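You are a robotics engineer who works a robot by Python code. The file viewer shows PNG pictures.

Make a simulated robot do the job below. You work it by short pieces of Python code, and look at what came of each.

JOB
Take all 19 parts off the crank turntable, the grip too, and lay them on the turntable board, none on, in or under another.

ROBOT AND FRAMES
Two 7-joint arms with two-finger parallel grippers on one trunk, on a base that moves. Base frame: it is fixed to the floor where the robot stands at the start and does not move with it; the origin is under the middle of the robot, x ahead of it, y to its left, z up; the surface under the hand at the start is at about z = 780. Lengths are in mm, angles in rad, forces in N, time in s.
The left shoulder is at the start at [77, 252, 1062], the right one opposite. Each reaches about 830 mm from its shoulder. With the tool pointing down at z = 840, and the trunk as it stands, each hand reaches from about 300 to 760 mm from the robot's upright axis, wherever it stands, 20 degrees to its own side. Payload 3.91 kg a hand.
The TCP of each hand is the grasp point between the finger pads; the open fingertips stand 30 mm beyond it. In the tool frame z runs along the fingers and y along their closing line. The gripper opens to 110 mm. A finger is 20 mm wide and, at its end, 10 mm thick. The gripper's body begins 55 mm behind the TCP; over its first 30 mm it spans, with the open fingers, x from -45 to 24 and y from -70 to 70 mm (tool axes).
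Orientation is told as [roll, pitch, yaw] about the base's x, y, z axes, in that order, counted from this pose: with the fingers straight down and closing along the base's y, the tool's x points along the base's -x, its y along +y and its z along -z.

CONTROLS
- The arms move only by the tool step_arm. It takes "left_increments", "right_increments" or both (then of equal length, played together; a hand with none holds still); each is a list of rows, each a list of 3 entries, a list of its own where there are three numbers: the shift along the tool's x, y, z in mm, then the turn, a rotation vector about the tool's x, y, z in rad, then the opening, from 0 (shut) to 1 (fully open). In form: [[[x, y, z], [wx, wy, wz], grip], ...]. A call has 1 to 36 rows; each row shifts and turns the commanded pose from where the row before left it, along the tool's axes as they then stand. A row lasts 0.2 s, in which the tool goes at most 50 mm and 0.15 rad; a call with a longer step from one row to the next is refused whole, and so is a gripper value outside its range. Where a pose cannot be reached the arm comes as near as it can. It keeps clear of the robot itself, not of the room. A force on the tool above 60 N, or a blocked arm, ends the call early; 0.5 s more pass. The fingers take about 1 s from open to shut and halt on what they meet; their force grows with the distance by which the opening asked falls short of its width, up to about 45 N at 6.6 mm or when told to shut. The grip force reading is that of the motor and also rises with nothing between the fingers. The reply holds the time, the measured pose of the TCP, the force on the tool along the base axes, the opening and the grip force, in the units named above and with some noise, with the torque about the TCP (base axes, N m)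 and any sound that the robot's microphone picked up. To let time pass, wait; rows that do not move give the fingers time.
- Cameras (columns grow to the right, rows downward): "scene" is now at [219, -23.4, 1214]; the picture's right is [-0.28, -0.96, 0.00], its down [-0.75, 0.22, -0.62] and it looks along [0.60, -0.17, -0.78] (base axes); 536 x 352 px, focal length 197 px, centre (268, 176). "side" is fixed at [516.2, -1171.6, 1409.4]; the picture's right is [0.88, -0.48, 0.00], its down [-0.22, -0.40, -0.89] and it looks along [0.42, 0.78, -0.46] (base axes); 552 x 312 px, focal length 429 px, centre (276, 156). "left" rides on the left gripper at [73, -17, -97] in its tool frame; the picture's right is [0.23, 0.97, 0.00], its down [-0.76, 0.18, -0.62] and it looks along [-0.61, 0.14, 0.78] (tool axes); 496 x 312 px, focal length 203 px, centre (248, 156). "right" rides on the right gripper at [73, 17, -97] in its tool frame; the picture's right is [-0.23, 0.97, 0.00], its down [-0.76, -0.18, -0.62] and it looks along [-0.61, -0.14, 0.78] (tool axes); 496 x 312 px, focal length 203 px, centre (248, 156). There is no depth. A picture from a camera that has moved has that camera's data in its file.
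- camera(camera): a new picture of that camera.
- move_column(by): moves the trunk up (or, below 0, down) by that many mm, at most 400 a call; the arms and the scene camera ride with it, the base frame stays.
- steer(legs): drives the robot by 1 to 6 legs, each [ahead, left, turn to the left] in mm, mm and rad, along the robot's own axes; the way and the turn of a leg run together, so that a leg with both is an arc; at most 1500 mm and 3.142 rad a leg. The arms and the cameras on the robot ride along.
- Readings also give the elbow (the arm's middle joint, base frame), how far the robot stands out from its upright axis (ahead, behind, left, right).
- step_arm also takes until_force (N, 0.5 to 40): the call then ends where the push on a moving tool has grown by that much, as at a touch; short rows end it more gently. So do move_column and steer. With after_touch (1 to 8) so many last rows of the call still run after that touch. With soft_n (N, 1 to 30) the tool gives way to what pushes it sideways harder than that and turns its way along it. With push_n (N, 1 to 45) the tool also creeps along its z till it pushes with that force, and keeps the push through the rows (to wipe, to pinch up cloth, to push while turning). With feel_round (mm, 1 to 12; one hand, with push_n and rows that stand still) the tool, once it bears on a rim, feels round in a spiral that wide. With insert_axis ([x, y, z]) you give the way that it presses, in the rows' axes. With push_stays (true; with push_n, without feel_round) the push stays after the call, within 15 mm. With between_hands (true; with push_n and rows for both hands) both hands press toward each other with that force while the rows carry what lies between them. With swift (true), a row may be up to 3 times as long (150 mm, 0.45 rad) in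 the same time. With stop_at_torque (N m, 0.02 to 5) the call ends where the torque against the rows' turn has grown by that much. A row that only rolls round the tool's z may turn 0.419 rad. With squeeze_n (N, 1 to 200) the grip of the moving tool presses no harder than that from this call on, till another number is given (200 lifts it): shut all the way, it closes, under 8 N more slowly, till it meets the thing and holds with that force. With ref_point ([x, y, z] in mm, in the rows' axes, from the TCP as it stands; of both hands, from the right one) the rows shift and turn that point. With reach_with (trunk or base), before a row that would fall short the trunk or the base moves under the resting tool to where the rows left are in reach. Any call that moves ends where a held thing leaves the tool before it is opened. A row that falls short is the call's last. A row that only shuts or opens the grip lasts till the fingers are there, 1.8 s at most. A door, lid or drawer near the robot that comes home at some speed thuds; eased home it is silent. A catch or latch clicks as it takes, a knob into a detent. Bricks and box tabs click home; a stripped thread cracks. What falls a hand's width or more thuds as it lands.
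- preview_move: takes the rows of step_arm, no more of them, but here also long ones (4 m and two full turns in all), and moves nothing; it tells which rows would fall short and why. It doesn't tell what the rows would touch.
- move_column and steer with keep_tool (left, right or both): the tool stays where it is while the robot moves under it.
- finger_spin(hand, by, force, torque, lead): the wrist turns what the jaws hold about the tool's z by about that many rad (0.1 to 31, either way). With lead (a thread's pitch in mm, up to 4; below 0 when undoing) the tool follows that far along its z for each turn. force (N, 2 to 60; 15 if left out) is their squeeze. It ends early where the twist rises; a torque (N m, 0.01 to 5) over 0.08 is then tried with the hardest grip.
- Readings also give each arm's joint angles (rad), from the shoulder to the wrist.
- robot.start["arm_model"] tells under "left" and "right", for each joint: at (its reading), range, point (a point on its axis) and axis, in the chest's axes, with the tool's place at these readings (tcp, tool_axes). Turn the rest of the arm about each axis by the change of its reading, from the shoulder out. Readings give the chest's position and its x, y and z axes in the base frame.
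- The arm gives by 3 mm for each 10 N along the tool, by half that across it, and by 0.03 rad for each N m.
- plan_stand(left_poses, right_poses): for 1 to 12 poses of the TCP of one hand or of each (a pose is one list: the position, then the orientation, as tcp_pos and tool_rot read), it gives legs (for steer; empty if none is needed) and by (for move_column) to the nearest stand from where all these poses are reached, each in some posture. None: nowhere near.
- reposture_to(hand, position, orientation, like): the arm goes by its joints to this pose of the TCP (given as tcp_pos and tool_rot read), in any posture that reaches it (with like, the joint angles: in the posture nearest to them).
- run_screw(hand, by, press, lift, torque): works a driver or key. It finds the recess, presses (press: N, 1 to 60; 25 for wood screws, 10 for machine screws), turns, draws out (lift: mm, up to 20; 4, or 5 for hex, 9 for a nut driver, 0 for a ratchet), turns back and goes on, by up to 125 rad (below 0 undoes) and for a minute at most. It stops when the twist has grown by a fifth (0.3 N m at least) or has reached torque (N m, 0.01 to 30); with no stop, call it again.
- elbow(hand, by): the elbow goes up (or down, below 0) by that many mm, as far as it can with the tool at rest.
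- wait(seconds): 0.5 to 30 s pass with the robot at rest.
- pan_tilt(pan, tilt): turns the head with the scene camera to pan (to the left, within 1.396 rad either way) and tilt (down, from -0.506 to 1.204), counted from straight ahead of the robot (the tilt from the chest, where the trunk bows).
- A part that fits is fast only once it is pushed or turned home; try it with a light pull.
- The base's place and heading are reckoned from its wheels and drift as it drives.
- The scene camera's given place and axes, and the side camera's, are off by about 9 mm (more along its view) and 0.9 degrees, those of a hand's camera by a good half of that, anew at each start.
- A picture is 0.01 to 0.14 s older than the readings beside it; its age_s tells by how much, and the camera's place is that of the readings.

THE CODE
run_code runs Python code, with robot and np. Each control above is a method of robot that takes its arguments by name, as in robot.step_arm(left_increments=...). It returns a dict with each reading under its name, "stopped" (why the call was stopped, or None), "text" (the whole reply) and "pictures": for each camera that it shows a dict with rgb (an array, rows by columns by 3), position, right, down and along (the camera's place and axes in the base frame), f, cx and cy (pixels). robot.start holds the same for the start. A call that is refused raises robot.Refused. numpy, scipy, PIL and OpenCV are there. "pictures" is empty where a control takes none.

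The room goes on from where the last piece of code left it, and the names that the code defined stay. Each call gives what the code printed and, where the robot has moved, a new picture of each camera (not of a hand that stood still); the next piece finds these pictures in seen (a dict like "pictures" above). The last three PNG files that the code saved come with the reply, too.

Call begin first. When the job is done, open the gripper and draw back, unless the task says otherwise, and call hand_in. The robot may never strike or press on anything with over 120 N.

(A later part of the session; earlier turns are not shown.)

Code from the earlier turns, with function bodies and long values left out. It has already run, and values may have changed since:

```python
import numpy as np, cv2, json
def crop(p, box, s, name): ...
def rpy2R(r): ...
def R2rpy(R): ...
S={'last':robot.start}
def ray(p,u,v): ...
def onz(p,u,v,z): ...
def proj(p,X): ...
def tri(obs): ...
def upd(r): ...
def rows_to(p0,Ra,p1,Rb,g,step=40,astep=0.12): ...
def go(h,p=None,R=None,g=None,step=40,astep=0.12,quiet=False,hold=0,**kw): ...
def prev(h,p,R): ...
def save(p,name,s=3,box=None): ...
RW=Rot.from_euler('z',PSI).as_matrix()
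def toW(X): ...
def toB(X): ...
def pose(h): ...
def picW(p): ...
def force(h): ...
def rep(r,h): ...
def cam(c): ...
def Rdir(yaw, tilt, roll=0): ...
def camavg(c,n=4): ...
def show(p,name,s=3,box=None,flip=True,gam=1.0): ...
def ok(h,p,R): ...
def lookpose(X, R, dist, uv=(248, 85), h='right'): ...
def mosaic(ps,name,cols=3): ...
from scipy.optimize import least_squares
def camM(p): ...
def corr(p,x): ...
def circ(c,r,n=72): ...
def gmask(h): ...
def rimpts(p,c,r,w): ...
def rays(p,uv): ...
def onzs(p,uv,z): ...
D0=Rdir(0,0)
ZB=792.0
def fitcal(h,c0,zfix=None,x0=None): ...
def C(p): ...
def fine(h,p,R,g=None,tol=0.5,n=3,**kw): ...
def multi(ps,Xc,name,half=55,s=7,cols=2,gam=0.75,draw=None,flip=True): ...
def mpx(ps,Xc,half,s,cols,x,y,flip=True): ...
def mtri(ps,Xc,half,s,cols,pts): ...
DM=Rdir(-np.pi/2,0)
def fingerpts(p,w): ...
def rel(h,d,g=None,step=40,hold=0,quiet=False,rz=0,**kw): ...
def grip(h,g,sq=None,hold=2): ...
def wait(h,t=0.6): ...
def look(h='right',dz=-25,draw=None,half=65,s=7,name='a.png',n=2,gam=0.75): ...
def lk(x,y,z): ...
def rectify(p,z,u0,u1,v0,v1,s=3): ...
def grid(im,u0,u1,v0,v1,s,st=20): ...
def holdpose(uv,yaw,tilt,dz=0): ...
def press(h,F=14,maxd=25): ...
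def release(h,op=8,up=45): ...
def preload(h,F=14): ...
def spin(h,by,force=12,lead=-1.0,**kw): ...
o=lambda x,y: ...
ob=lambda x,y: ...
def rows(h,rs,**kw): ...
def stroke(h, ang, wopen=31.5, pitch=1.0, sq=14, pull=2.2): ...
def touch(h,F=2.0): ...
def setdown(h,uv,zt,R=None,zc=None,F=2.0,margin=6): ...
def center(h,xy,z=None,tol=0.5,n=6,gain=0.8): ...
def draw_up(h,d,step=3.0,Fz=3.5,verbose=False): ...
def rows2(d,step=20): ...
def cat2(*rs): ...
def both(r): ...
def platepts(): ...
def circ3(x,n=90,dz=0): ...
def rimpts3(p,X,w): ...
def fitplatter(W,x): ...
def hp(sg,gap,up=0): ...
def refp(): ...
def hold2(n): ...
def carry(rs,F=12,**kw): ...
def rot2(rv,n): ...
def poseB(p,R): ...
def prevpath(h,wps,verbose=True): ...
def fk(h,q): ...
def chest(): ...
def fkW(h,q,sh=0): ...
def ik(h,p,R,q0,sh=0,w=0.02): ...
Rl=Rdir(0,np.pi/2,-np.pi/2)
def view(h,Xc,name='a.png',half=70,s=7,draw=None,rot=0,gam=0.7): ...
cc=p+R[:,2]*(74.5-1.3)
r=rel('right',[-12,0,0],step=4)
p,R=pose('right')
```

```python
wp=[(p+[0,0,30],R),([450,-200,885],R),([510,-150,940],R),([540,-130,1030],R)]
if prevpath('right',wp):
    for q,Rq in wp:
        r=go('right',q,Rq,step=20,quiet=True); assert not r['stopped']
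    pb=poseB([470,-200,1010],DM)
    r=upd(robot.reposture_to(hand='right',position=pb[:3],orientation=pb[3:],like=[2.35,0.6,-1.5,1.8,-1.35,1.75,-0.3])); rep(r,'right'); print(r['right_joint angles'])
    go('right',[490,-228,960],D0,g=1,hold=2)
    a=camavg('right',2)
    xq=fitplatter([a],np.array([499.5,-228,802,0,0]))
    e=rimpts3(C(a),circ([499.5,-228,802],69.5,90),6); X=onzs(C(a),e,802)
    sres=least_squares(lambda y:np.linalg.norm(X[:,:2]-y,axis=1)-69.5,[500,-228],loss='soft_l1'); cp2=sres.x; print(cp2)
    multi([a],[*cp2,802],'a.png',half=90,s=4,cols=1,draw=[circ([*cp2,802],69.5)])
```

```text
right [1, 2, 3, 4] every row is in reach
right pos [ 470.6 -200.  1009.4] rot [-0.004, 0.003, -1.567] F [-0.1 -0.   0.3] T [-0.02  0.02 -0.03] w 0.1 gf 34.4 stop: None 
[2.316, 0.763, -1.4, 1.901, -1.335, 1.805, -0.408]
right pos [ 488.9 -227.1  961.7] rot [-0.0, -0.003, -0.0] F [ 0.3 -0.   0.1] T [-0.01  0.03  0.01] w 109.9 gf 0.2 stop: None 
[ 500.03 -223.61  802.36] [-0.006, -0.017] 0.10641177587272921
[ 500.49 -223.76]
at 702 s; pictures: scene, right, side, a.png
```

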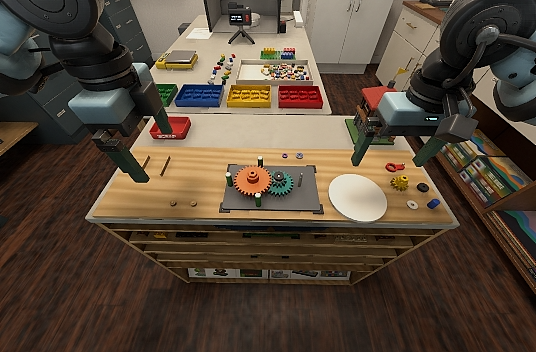

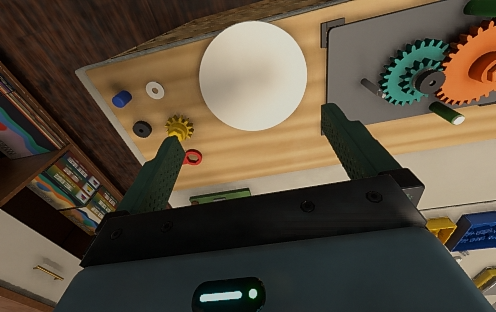

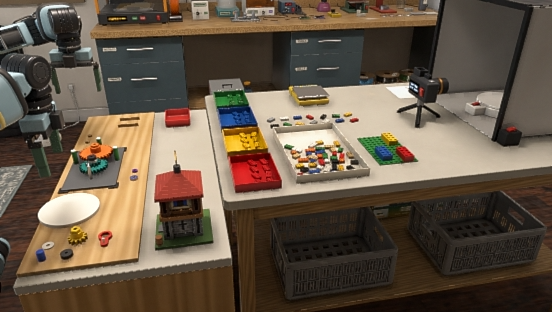

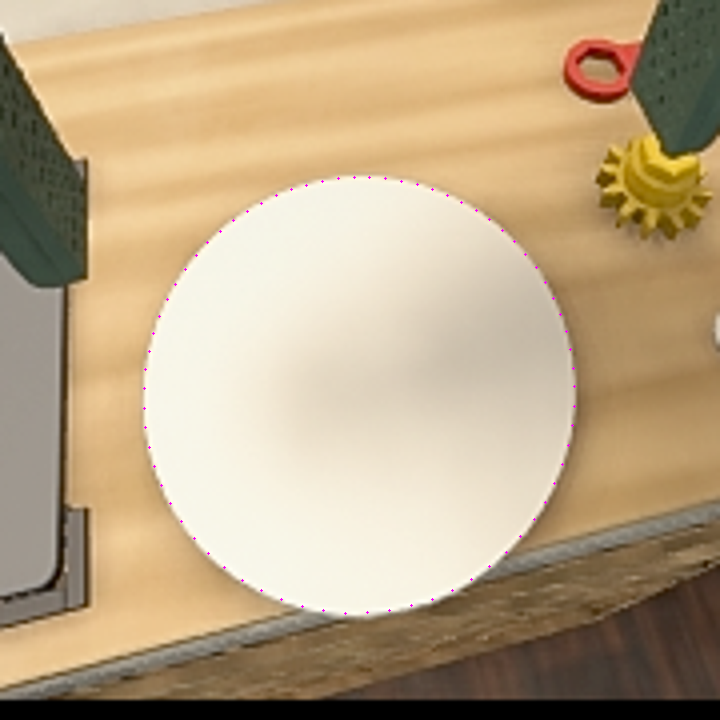

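```python
go('right',[412,-224,870],D0,g=50/110,quiet=True)
go('right',[412,-224,840],D0,step=10,hold=2,quiet=True)
center('right',[413,-224],825.5,tol=1.5)
r=rel('right',[50,0,0],step=3,until_force=5)
if not r['stopped']:
    p,_=pose('right')
    r=rel('right',[515-p[0],0,825.5-p[2]],step=3,until_force=5)
rel('right',[-12,0,0],step=4,quiet=True)
rel('right',[0,0,90],step=20,hold=1)
go('right',[520,-100,940],D0,g=1,quiet=True)
V=[]
CC=np.array([528,5,830.])
for yaw,tilt,dist,uv in [(0.0,0.0,215,(255,80)),(0.8,0.35,215,(255,95)),(-1.2,0.1,215,(255,85)),(0.0,0.45,225,(255,100))]:
    R=Rdir(yaw,tilt); p=lookpose(CC,R,dist,uv); print(p)
    if p[2]>905 and ok('right',p,R):
        go('right',p,R,hold=2,step=25,quiet=True); V.append(camavg('right',3))
multi(V,CC+[0,20,0],'a.png',half=88,s=4)
```

```text
right pos [ 412.5 -224.5  825.3] rot [0.001, -0.002, 0.002] F [0.5 0.1 0.2] T [-0.03 -0.01 -0.02] w 50.2 gf 0.1 stop: None 
right pos [ 437.3 -224.7  826.9] rot [0.001, -0.002, 0.002] F [ 0.6 -0.4 -0.7] T [-0.03 -0.01  0.  ] w 50.2 gf 0.1 stop: stopped in row 11 (right hand): the force on the tool changed by as much as was asked; the commanded pose now lies on the row's line, as far along as the tool got 
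right pos [ 425.  -224.8  916.5] rot [0.002, -0.002, 0.002] F [-0.5  0.3 -0.6] T [ 0.    0.03 -0.01] w 50.2 gf 0.2 stop: None 
[533.78  -4.1  937.07]
[503.27 -29.35 923.46]
[517.12  10.52 935.17]
[466.33   0.35 921.75]
at 722 s; pictures: scene, right, side, a.png
```

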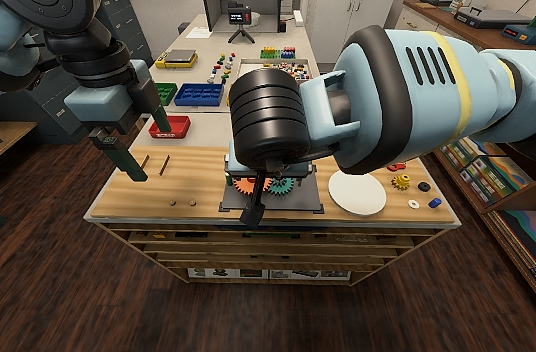

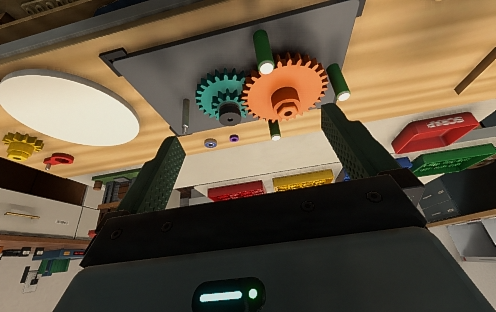

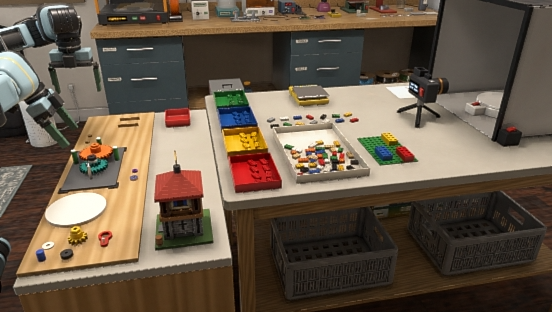

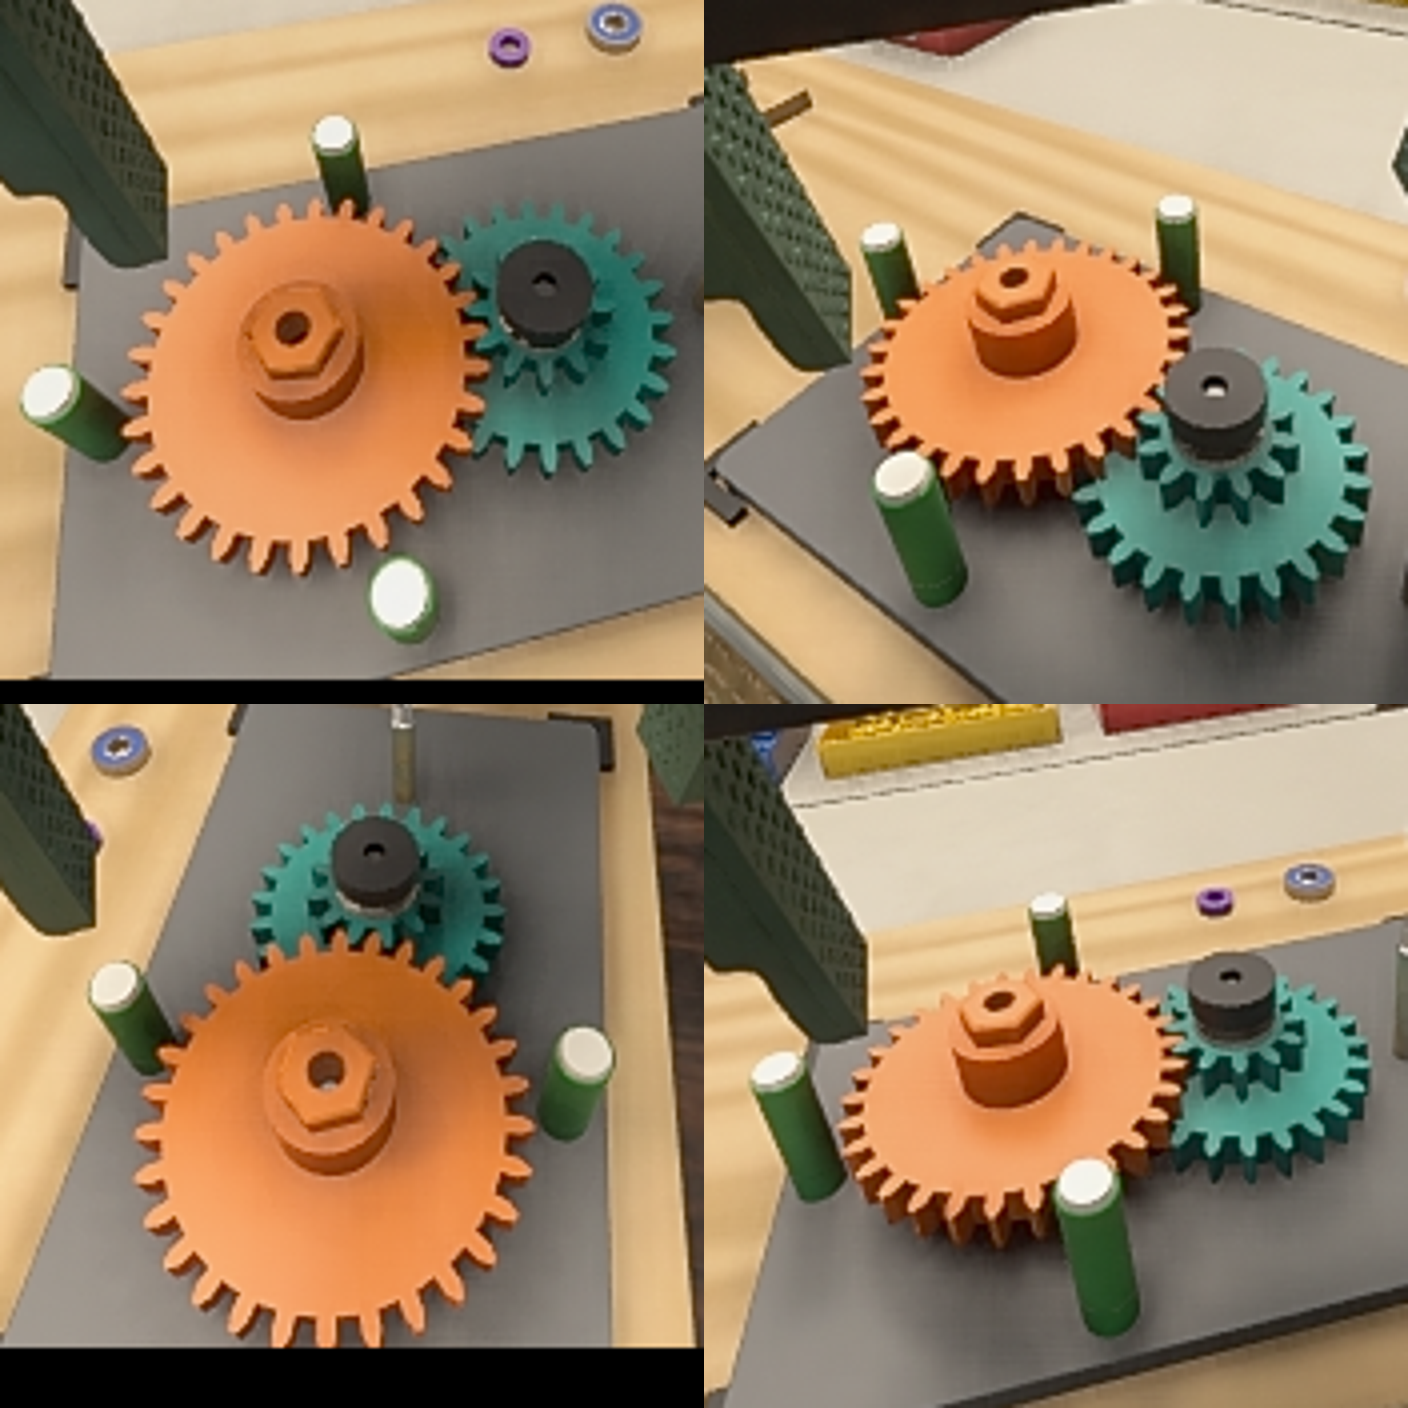

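```python
Xc=CC+[0,20,0]
def T4(pts): 
    X,e=mtri(V,Xc,88,4,2,pts); print(X.round(1),np.abs(e).max()); return X
NUT=T4([(544,283),(1214,384),(374,852),(1231,975)])
ORG=T4([(292,327),(1013,277),(324,1070),(998,1001)])
PF=T4([(398,594),(903,476),(586,1053),(1087,1183)])
PL=T4([(50,393),(881,236),(0,0),(779,1070)][:2]+[(779,1070)])
PB=T4([(334,133),(1177,207),(117,984),(1049,906)])
go('right',[480,-224,950],D0,g=50/110,quiet=True,hold=2)
a=camavg('right',2)
e=rimpts3(C(a),circ([512,-224,802],69.5,90),6); X=onzs(C(a),e,802)
cp2=least_squares(lambda y:np.linalg.norm(X[:,:2]-y,axis=1)-69.5,[512,-224],loss='soft_l1').x; print(cp2)
go('right',[cp2[0]-85,cp2[1],850],D0,quiet=True)
center('right',[cp2[0]-83,cp2[1]],826,tol=1.5)
for i in range(12):
    r=rel('right',[4,0,0],step=2,hold=2,quiet=True)
    f=RW.T@np.array(S['last']['right_mean force']); print(pose('right')[0].round(1),f.round(1))
    if np.linalg.norm(f)>4: break
```

```text
[529.9 -26.5 843.8] 0.6
[529.8  36.9 850.7] 1.1
[472.3  21.  842.2] 0.4
[528.7  94.5 843.6] 0.3
[587.5  20.6 843. ] 0.3
[ 516.7  -225.61]
right pos [ 433.6 -226.4  825.7] rot [0.0, -0.002, 0.005] F [-0.7 -0.9 -1.1] T [0.03 0.01 0.  ] w 50.2 gf 0.2 stop: None 
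[ 437.  -226.1  824.5] [-0.4 -0.1 -0. ]
[ 443.  -226.2  824.7] [-0.8 -0.   0.7]
[ 448.7 -226.6  824.8] [-0.7  0.   0.2]
[ 450.7 -226.1  825.6] [-0.3 -0.6  0.6]
[ 454.2 -226.9  825.1] [-0.9  0.1  0.7]
[ 458.7 -227.3  825.8] [-1.   0.4  0.9]
[ 462.5 -227.4  824.8] [-0.7 -0.1  0.8]
[ 465.8 -227.1  825.2] [-0.8  0.1  1.1]
[ 470.5 -226.2  825.7] [-0.8 -0.4  0.7]
[ 474.  -225.   824.7] [-0.9  0.1  0.3]
[ 477.1 -226.4  824.8] [-1.5  0.3  1.6]
[ 482.9 -227.5  824.7] [-0.4 -0.3  0.6]
at 738 s; pictures: scene, right, side
```

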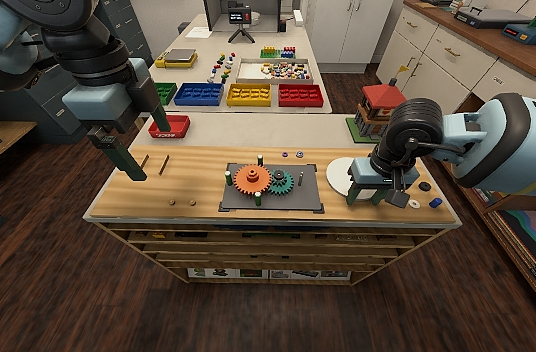

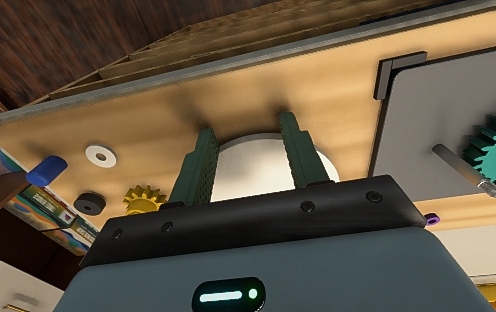

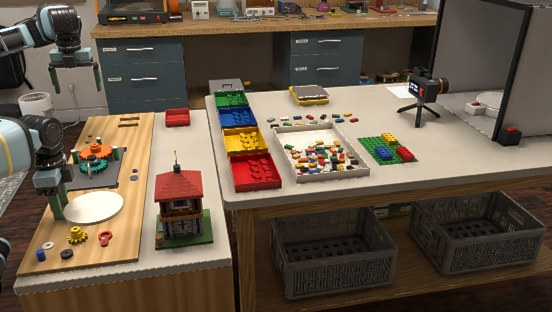

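```python
for i in range(8):
    r=rel('right',[4,0,0],step=2,hold=1,quiet=True)
    if np.linalg.norm(force('right'))>5: print('force',force('right')); break
rep(r,'right')
rel('right',[-12,0,0],step=4,quiet=True)
rel('right',[0,0,110],step=20,quiet=True)
go('right',[470,-230,950],DM,g=34/110,quiet=True)
go('left',[*ORG[:2],930],DM,g=42/110,quiet=True)
go('left',[*ORG[:2],890],DM,step=10,hold=2)
p,_=pose('left')
a=look('left',dz=-42,half=70,s=6,draw=[circ([p[0],p[1],851],4,30),circ([p[0],p[1],843],15)])
```

```text
right pos [ 514.1 -227.   824.8] rot [-0.002, -0.002, 0.005] F [-0.9  0.3  0.4] T [-0.03  0.01  0.02] w 49.9 gf 0.3 stop: None 
left pos [530.8  35.8 890.1] rot [0.001, 0.001, -1.571] F [ 1.1 -0.3 -0.8] T [-0.01 -0.01  0.  ] w 41.8 gf 0.1 stop: None
at 753 s; pictures: scene, right, left, side, a.png
```

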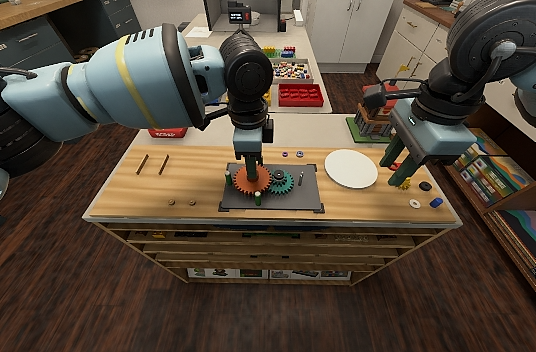

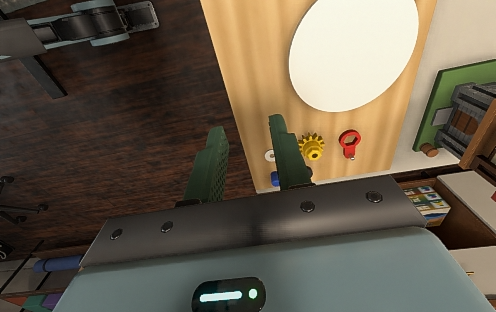

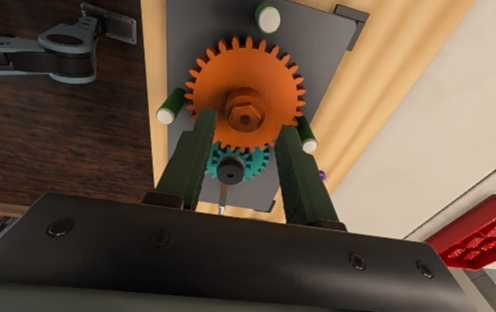

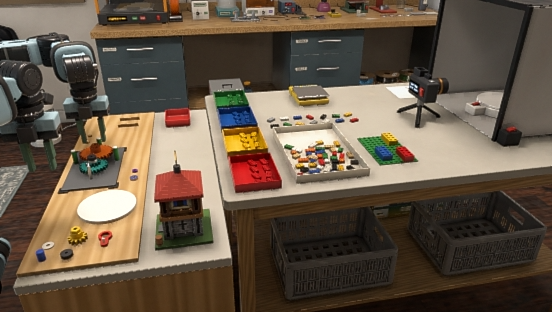

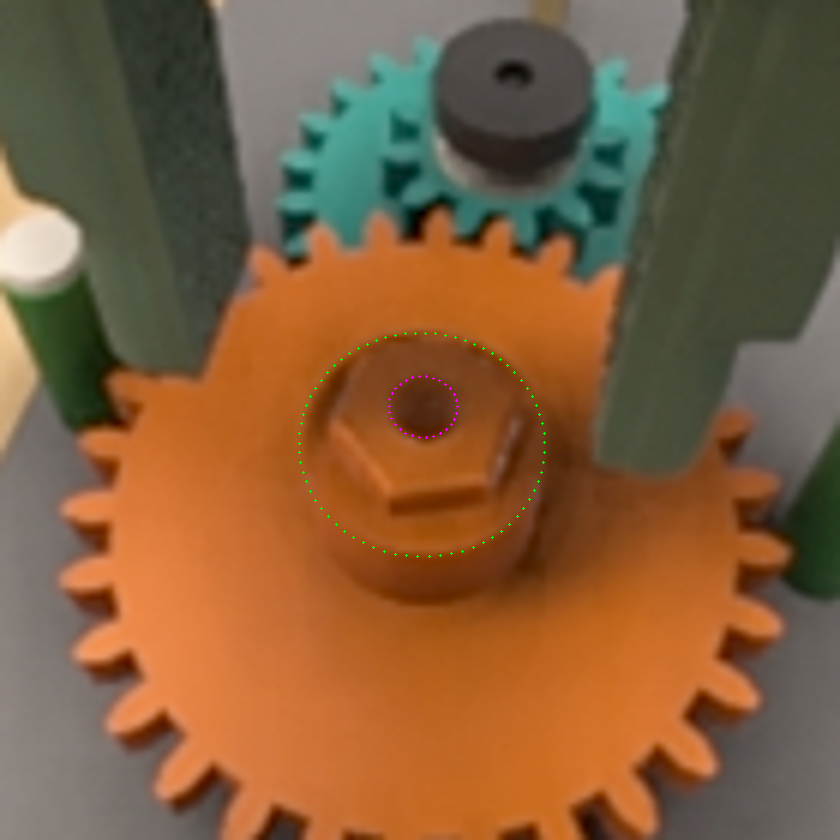

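```python
r=rel('left',[0,0,861-pose('left')[0][2]],step=4,until_force=3,hold=1)
grip('left',0,22); wait('left')
okk=draw_up('left',58,Fz=3.0)
a=look('left',dz=-42,half=80,s=5)
```

```text
left pos [531.3  35.3 862.6] rot [-0.001, 0.001, -1.571] F [ 0.2 -0.3 -0.5] T [-0.03 -0.02  0.  ] w 41.8 gf 0.0 stop: None 
left pos [529.9  34.6 861.4] rot [-0.005, -0.004, -1.573] F [-2.3 -0.3  0.4] T [0.01 0.11 0.02] w 28.9 gf 20.7 stop: None 
left pos [529.9  34.6 861.4] rot [-0.005, -0.004, -1.573] F [-3.2  0.1  0.2] T [0.05 0.1  0.03] w 28.9 gf 20.8 stop: None 
max lat 2.7 min fz -1.9
left pos [529.2  35.1 919.7] rot [0.002, -0.003, -1.571] F [-0.2  0.6 -0.8] T [0.01 0.01 0.02] w 28.9 gf 20.5 stop: None
at 775 s; pictures: scene, left, side, a.png
```

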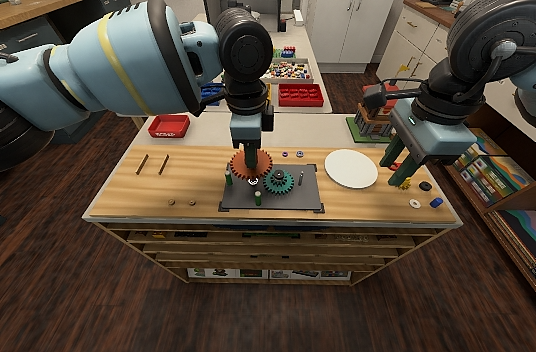

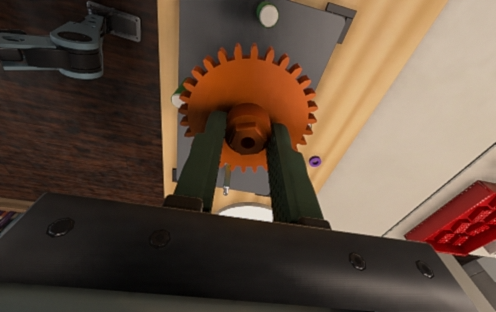

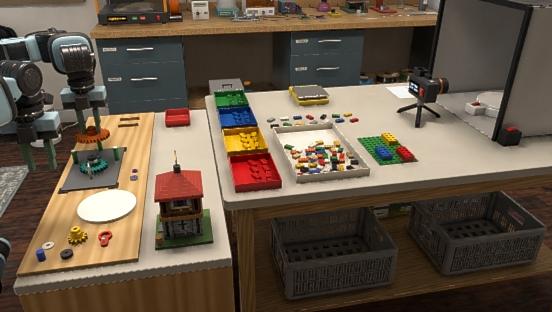

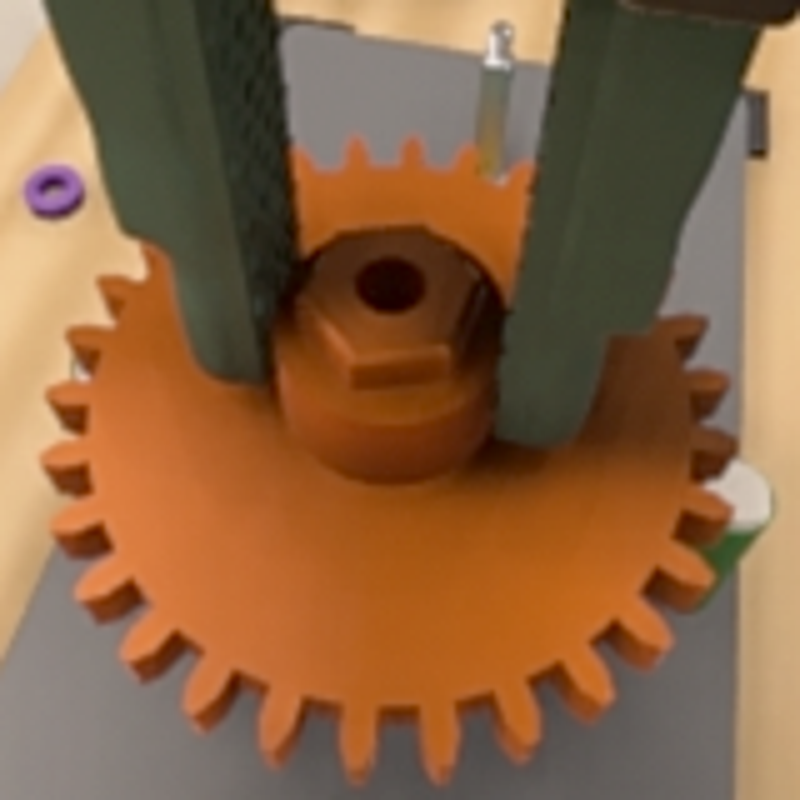

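```python
rel('left',[0,0,10],quiet=True)
setdown('left',(612,200),ZB+57,DM)
release('left',up=60)
a=look('left',dz=-80,half=80,s=5,name='b.png')
go('left',[480,150,950],D0,g=0,quiet=True)
go('right',[NUT[0],NUT[1]-30,920],DM,quiet=True)
go('right',[NUT[0],NUT[1],885],DM,step=12,hold=2)
p,_=pose('right')
a=look('right',dz=-45,half=80,s=6,draw=[circ([p[0],p[1],843.5],12.5)])
```

```text
left pos [611.5 201.3 854.8] rot [-0.002, 0.001, -1.573] F [-0.4  0.2 -0.1] T [ 0.01 -0.02 -0.01] w 28.9 gf 20.6 stop: None 
left pos [612.3 202.8 848.1] rot [-0.002, 0.0, -1.573] F [ 0.1 -0.4 -0.1] T [ 0.01 -0.01 -0.02] w 28.9 gf 21.4 stop: stopped in row 9 (left hand): the force on the tool changed by as much as was asked; the commanded pose now lies on the row's line, as far along as the tool got 
left pos [612.3 202.8 848.1] rot [-0.002, 0.0, -1.573] F [-0.1 -1.   0.1] T [-0.01  0.02  0.05] w 28.9 gf 20.9 stop: None 
left pos [612.3 202.9 848.1] rot [-0.002, 0.0, -1.573] F [-0.3 -0.3  0.5] T [-0.03  0.01 -0.02] w 36.6 gf 0.0 stop: None 
left pos [611.3 201.6 910.6] rot [-0.001, 0.0, -1.573] F [ 0.1  0.6 -0.2] T [ 0.01 -0.01  0.01] w 36.6 gf 0.0 stop: None 
right pos [530.7 -27.  885.5] rot [-0.002, -0.001, -1.573] F [-0.5  0.6 -0.6] T [-0.01  0.02 -0.02] w 34.2 gf 0.2 stop: None
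at 790 s; pictures: scene, right, left, side, b.png, a.png
```

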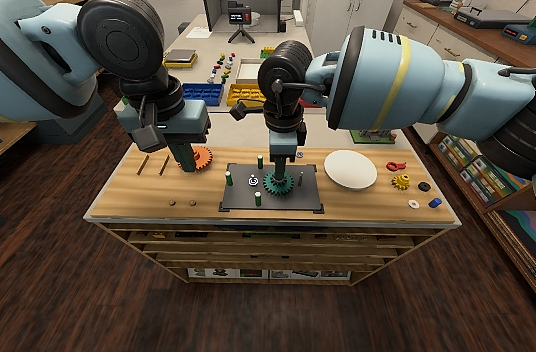

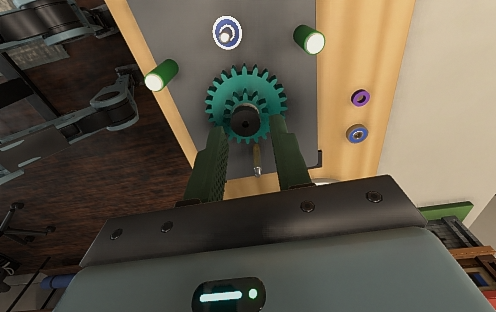

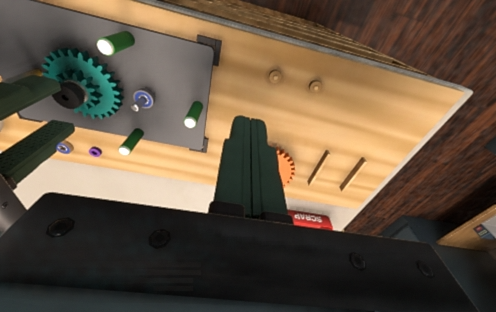

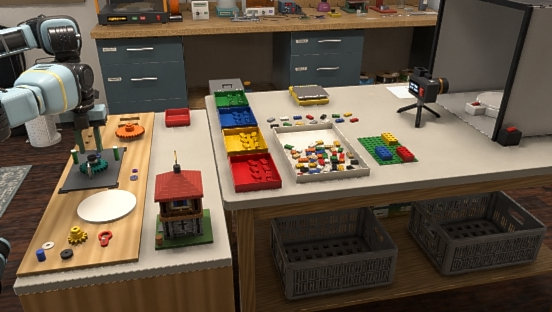

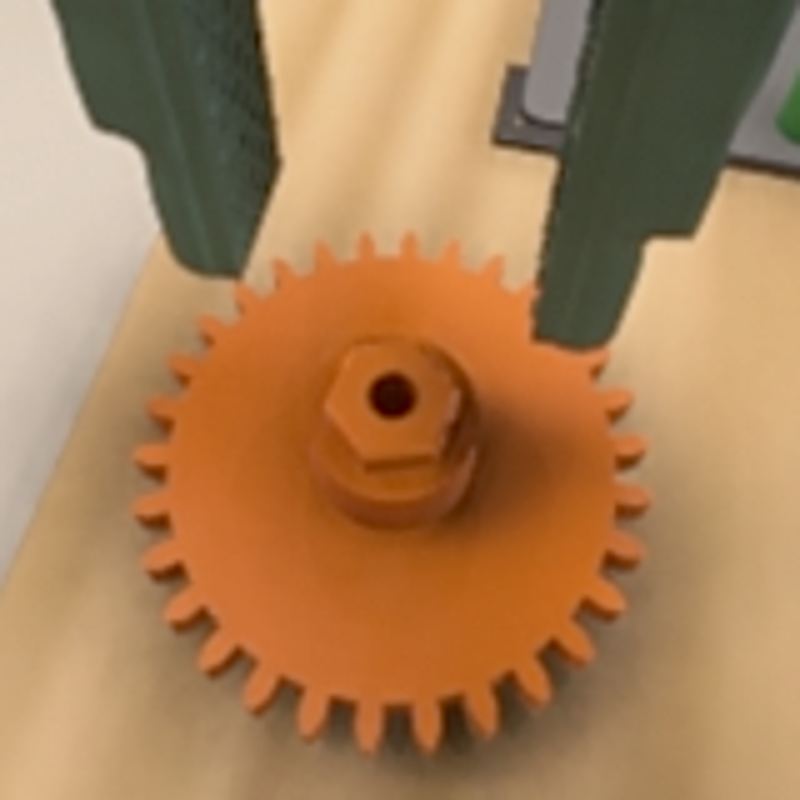

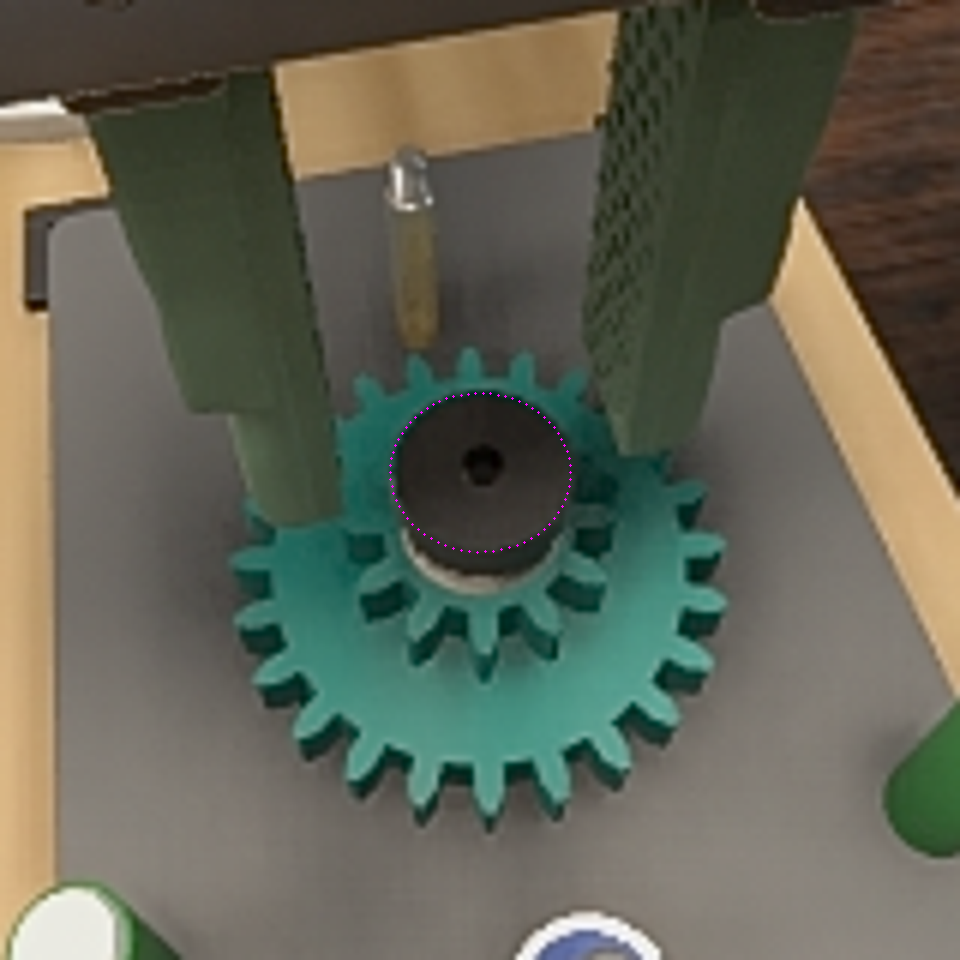

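```python
go('right',[NUT[0],NUT[1],900],Rdir(-3.0,0),quiet=True)
go('right',[NUT[0],NUT[1],900],Rdir(-4.65,0),quiet=True)
p,R=holdpose((492,66),-0.8,0.7,0)
if prevpath('left',[(p+[-10,10,80],R),(p,R)]):
    go('left',p+[-10,10,80],R,quiet=True)
    go('left',p+[0,0,14],R,step=12,hold=2)
    press('left',12)
go('right',[NUT[0],NUT[1],882],Rdir(-4.65,0),step=8,hold=2)
p,_=pose('right')
a=look('right',dz=-40,half=70,s=6,draw=[circ([p[0],p[1],843.5],12.5)])
```

```text
left [3, 4] every row is in reach
left pos [484.8  73.3 841.5] rot [0.003, -0.697, -0.798] F [-0.6 -0.3  0.2] T [-0.03  0.02 -0.05] w 0.0 gf 0.0 stop: None 
left pos [487.8  73.1 829. ] rot [0.004, -0.698, -0.798] F [-0.2  0.   1.1] T [-0.    0.01 -0.03] w 0.0 gf 0.1 stop: stopped in row 9 (left hand): the force on the tool changed by as much as was asked; the commanded pose now lies on the row's line, as far along as the tool got 
left pos [487.5  73.3 828.7] rot [0.005, -0.712, -0.806] F [-1.5 -0.7  8.8] T [-0.11 -0.05  0.01] w 0.0 gf 0.0 stop: None 
right pos [528.9 -27.1 882. ] rot [-0.001, -0.004, 1.632] F [ 0.1  0.1 -0.3] T [-0.02  0.03  0.01] w 34.2 gf 0.0 stop: None
at 811 s; pictures: scene, right, left, side, a.png
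```

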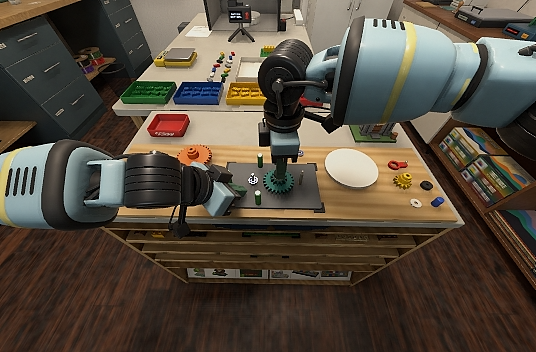

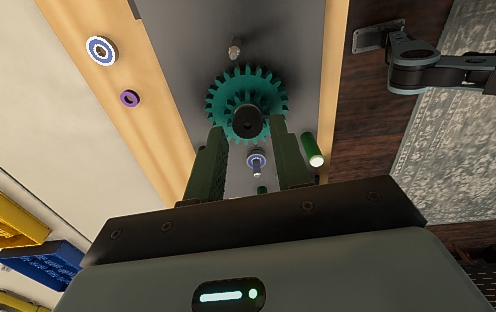

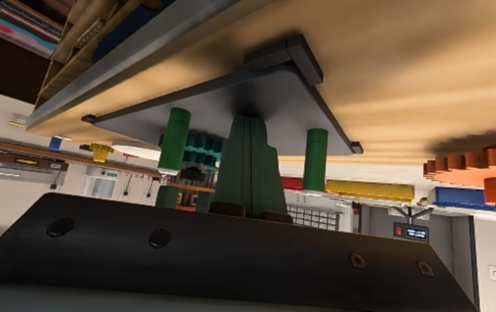

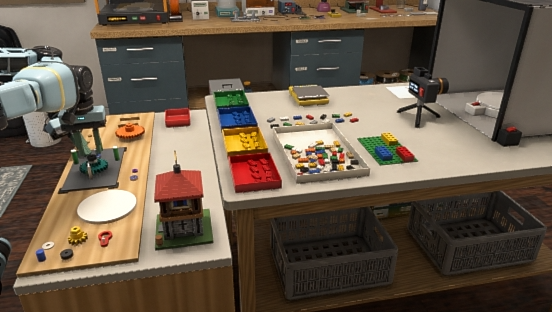

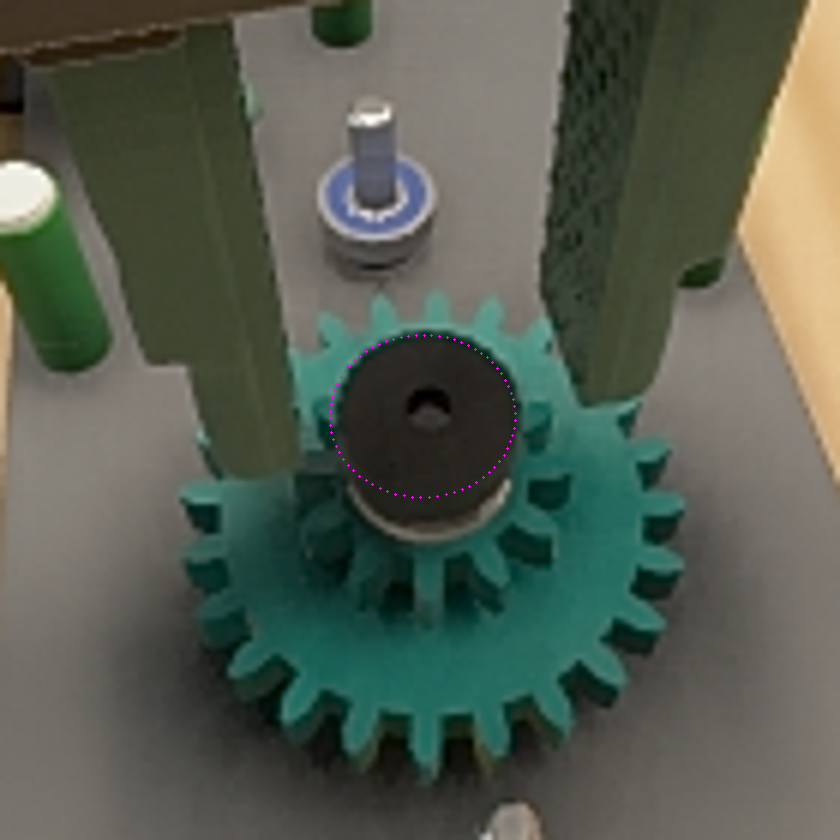

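```python
rel('right',[0.7,0.3,865.5-pose('right')[0][2]],step=4,hold=1)
off=stroke('right',1.2,sq=35)
for i in range(14):
    if off: break
    off=stroke('right',2.9,sq=14)
print(off); rep({'text':''},'right'); rep({'text':''},'left')
a=look()
```

```text
right pos [530.3 -26.3 865.9] rot [-0.001, -0.004, 1.632] F [ 0.8 -0.1 -0.8] T [-0.05 -0.04  0.01] w 34.2 gf 0.1 stop: None 
w 24.5 z0 864.6 F [-3.6 -0.1  0. ] Tz -0.05 pull [np.float64(-3.6)] pos [529.7 -26.2 864.8] w 23.9
w 24.6 z0 865.4 F [-4.4  4.   0.7] Tz -0.04 pull [np.float64(-2.0), np.float64(-7.9)] pos [529.6 -26.7 866.2] w 24.6
w 24.7 z0 864.9 F [-2.2  1.6  0.8] Tz -0.02 pull [np.float64(-4.7)] pos [529.5 -26.5 865.3] w 24.7
w 25.1 z0 864.5 F [-1.5  2.7  0.8] Tz -0.03 pull [np.float64(-4.3)] pos [529.2 -25.7 865. ] w 25.0
w 24.1 z0 864.7 F [-5.2  0.5  1.3] Tz -0.05 pull [np.float64(-2.6)] pos [530.1 -26.3 865.1] w 24.1
w 24.8 z0 865.1 F [-4.9  0.8  1.8] Tz -0.03 pull [np.float64(-3.2)] pos [530.4 -25.3 865.5] w 24.7
w 24.0 z0 865.8 F [-0.5 -0.1  1. ] Tz -0.01 pull [np.float64(-2.9)] pos [529.3 -26.2 866.3] w 24.0
w 24.5 z0 865.6 F [-1.8  2.   2.5] Tz -0.01 pull [np.float64(-2.5)] pos [528.9 -26.7 865.8] w 24.4
w 24.2 z0 865.1 F [-2.4 -1.1  1.4] Tz -0.03 pull [np.float64(-2.0), np.float64(-5.5)] pos [529.9 -27.1 865.6] w 24.1
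w 24.7 z0 864.0 F [-2.1 -0.4  1. ] Tz 0.02 pull [np.float64(-0.7), np.float64(0.0), np.float64(0.1)] pos [530.3 -27.5 872.1] w 24.7
True
right pos [530.3 -27.5 872.1] rot [0.002, -0.005, -1.739] F [ 0.7 -0.3  0.2] T [-0.04  0.05  0.03] w 24.7 gf 12.1 stop: None 
left pos [487.7  73.3 828.7] rot [0.006, -0.713, -0.807] F [ 1.1 -0.1 11.2] T [-0.1  -0.14 -0.02] w 0.0 gf 0.6 stop: None
at 892 s; pictures: scene, right, side, a.png
```

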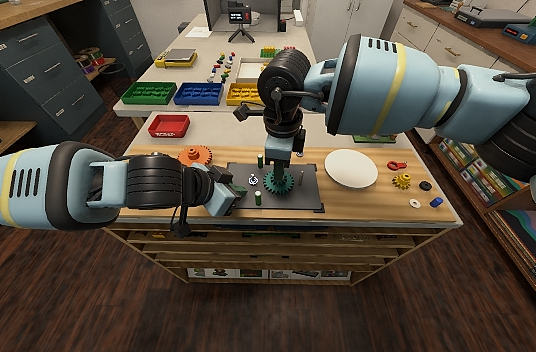

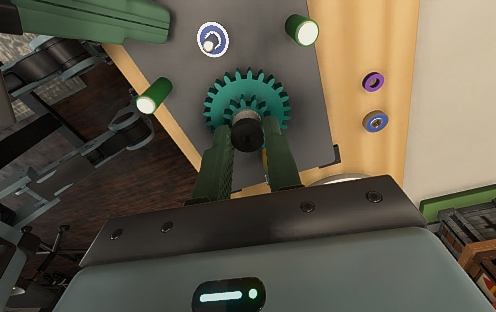

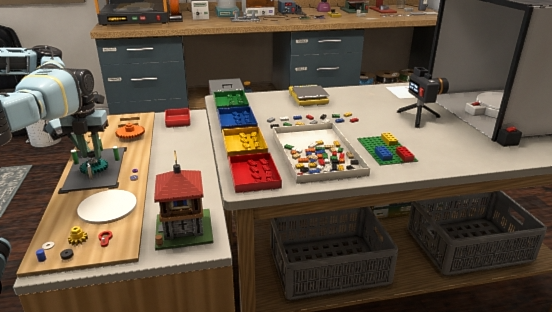

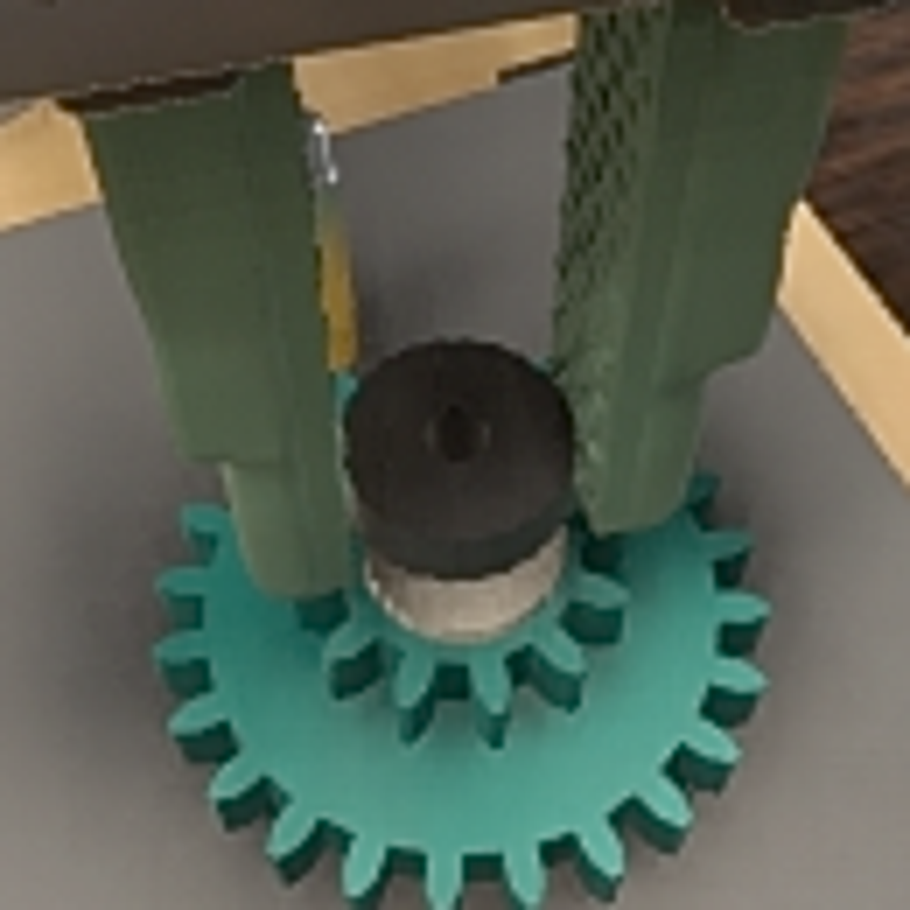

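```python
r=rel('right',[0,0,14],step=3,until_force=4); assert not r['stopped']
rel('right',[0,0,22],quiet=True)
setdown('right',(474,-305),ZB+33,DM)
release('right',up=60)
a=look(dz=-70,name='b.png')
rel('right',[0,0,25],quiet=True)
go('right',[NUT[0],NUT[1],905],DM,g=29/110,quiet=True)
go('right',[NUT[0],NUT[1],868],DM,step=10,hold=2)
p,_=pose('right')
a=look(dz=-38,half=50,s=9,n=3,draw=[circ([p[0],p[1],828.5],12)])
```

```text
right pos [530.6 -26.6 886.8] rot [0.002, -0.005, -1.739] F [ 0.4 -0.3 -0.8] T [ 0.03 -0.01  0.01] w 24.7 gf 12.7 stop: None 
right pos [ 474.8 -306.7  829.4] rot [-0.001, 0.003, -1.573] F [-0.8 -0.1  0.5] T [ 0.01 -0.03  0.03] w 24.7 gf 12.3 stop: None 
right pos [ 474.4 -305.9  822.1] rot [-0.001, 0.001, -1.573] F [-0.2  0.  -0.4] T [ 0.   -0.01  0.02] w 24.7 gf 12.6 stop: stopped in row 12 (right hand): the force on the tool changed by as much as was asked; the commanded pose now lies on the row's line, as far along as the tool got 
right pos [ 476.1 -306.2  823.2] rot [-0.001, 0.001, -1.573] F [ 0.2 -0.  -0.1] T [-0.01 -0.01 -0.02] w 24.7 gf 11.9 stop: None 
right pos [ 476.2 -306.2  823.3] rot [0.001, 0.001, -1.564] F [-0.2  0.4 -0.2] T [-0.01 -0.03 -0.01] w 32.7 gf 0.0 stop: None 
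right pos [ 474.9 -307.4  884. ] rot [0.001, 0.003, -1.564] F [-0.2  0.1  0.3] T [-0.01 -0.01  0.01] w 32.7 gf 0.0 stop: None 
right pos [529.4 -27.4 868.5] rot [0.0, 0.0, -1.572] F [0.1 0.6 0.6] T [-0.02  0.02  0.03] w 29.8 gf 0.1 stop: None
at 909 s; pictures: scene, right, side, b.png, a.png
```

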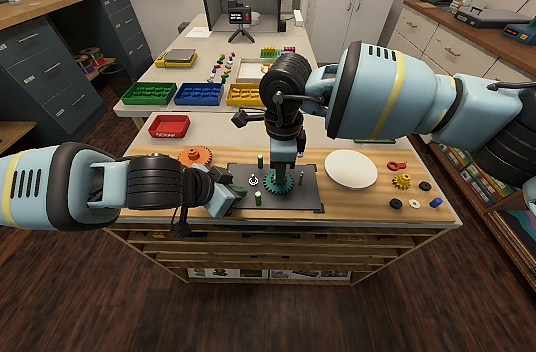

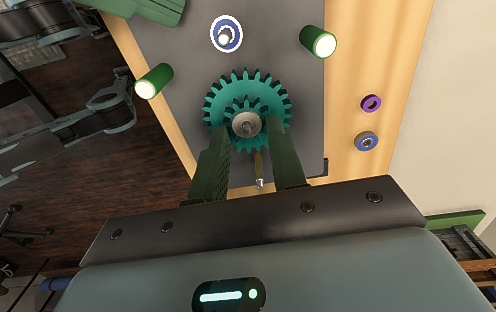

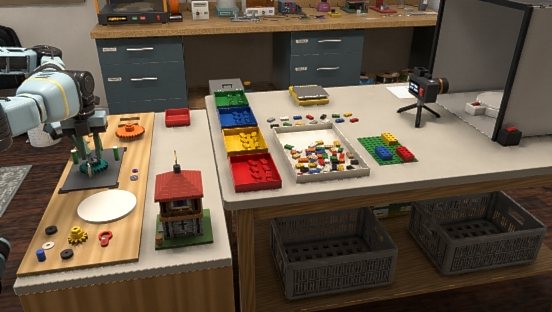

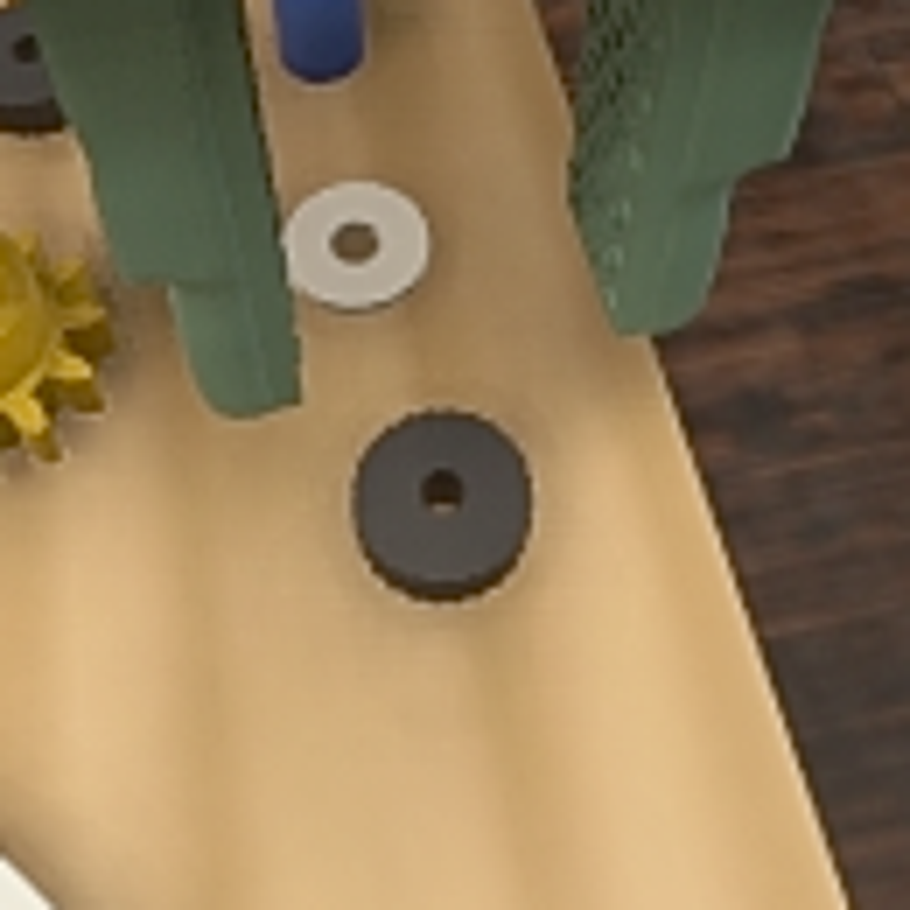

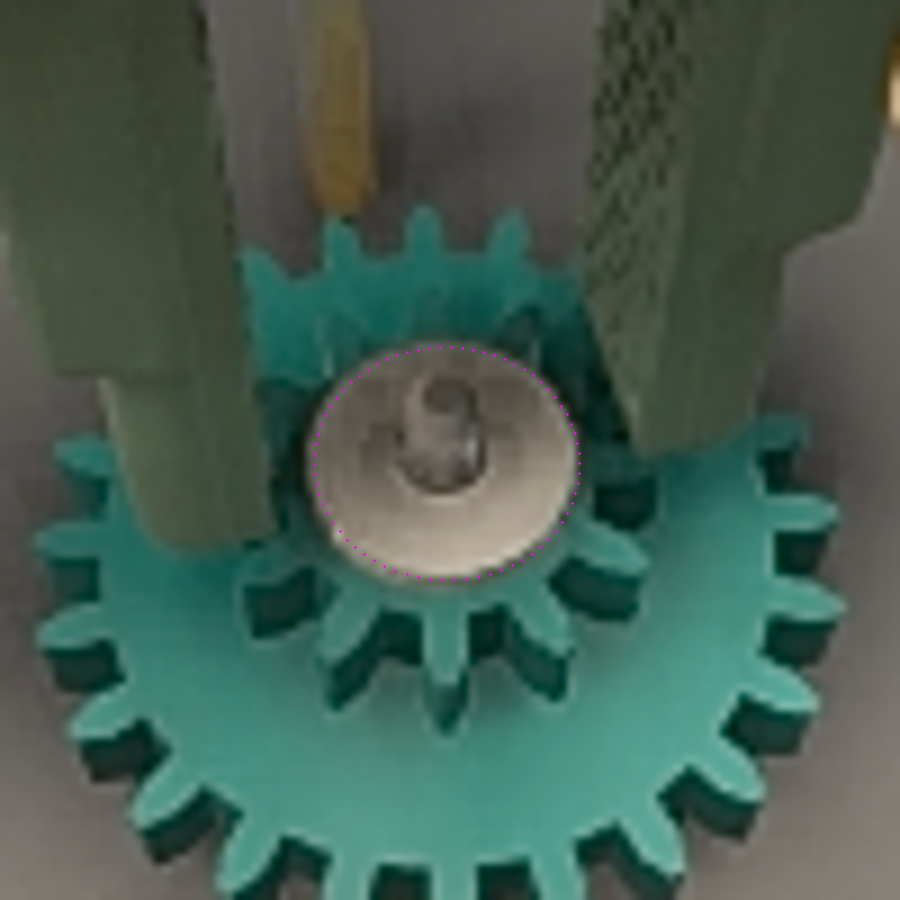

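```python
r=rel('right',[0,0,-17],step=0.7,until_force=2)
wait('right')
a=look(dz=-30,half=50,s=9,name='b.png')
if r['stopped']:
    grip('right',0,12); wait('right')
    r=rel('right',[0,0,5],step=0.7,until_force=3)
    a=look(dz=-30,half=50,s=9,n=3)
```

```text
right pos [530.  -27.3 856.8] rot [0.0, 0.0, -1.572] F [0.1 0.  0.4] T [-0.03  0.    0.02] w 29.8 gf 0.1 stop: stopped in row 16 (right hand): the force on the tool changed by as much as was asked; the commanded pose now lies on the row's line, as far along as the tool got 
right pos [530.  -27.3 856.8] rot [0.0, 0.0, -1.572] F [ 0.1 -0.4  0.2] T [-0.   -0.03  0.  ] w 29.8 gf 0.1 stop: None 
right pos [530.6 -28.2 857.6] rot [-0.004, 0.0, -1.572] F [-2.4  0.1  0. ] T [-0.01  0.09  0.03] w 21.8 gf 11.8 stop: None 
right pos [530.6 -28.2 857.6] rot [-0.007, 0.0, -1.573] F [-1.7 -0.9 -0.4] T [0.   0.09 0.03] w 21.8 gf 11.8 stop: None 
right pos [530.  -27.6 861.4] rot [-0.004, -0.001, -1.572] F [-0.3 -0.3 -0.2] T [-0.    0.01  0.  ] w 21.8 gf 11.4 stop: None
at 917 s; pictures: scene, right, side, b.png, a.png
```

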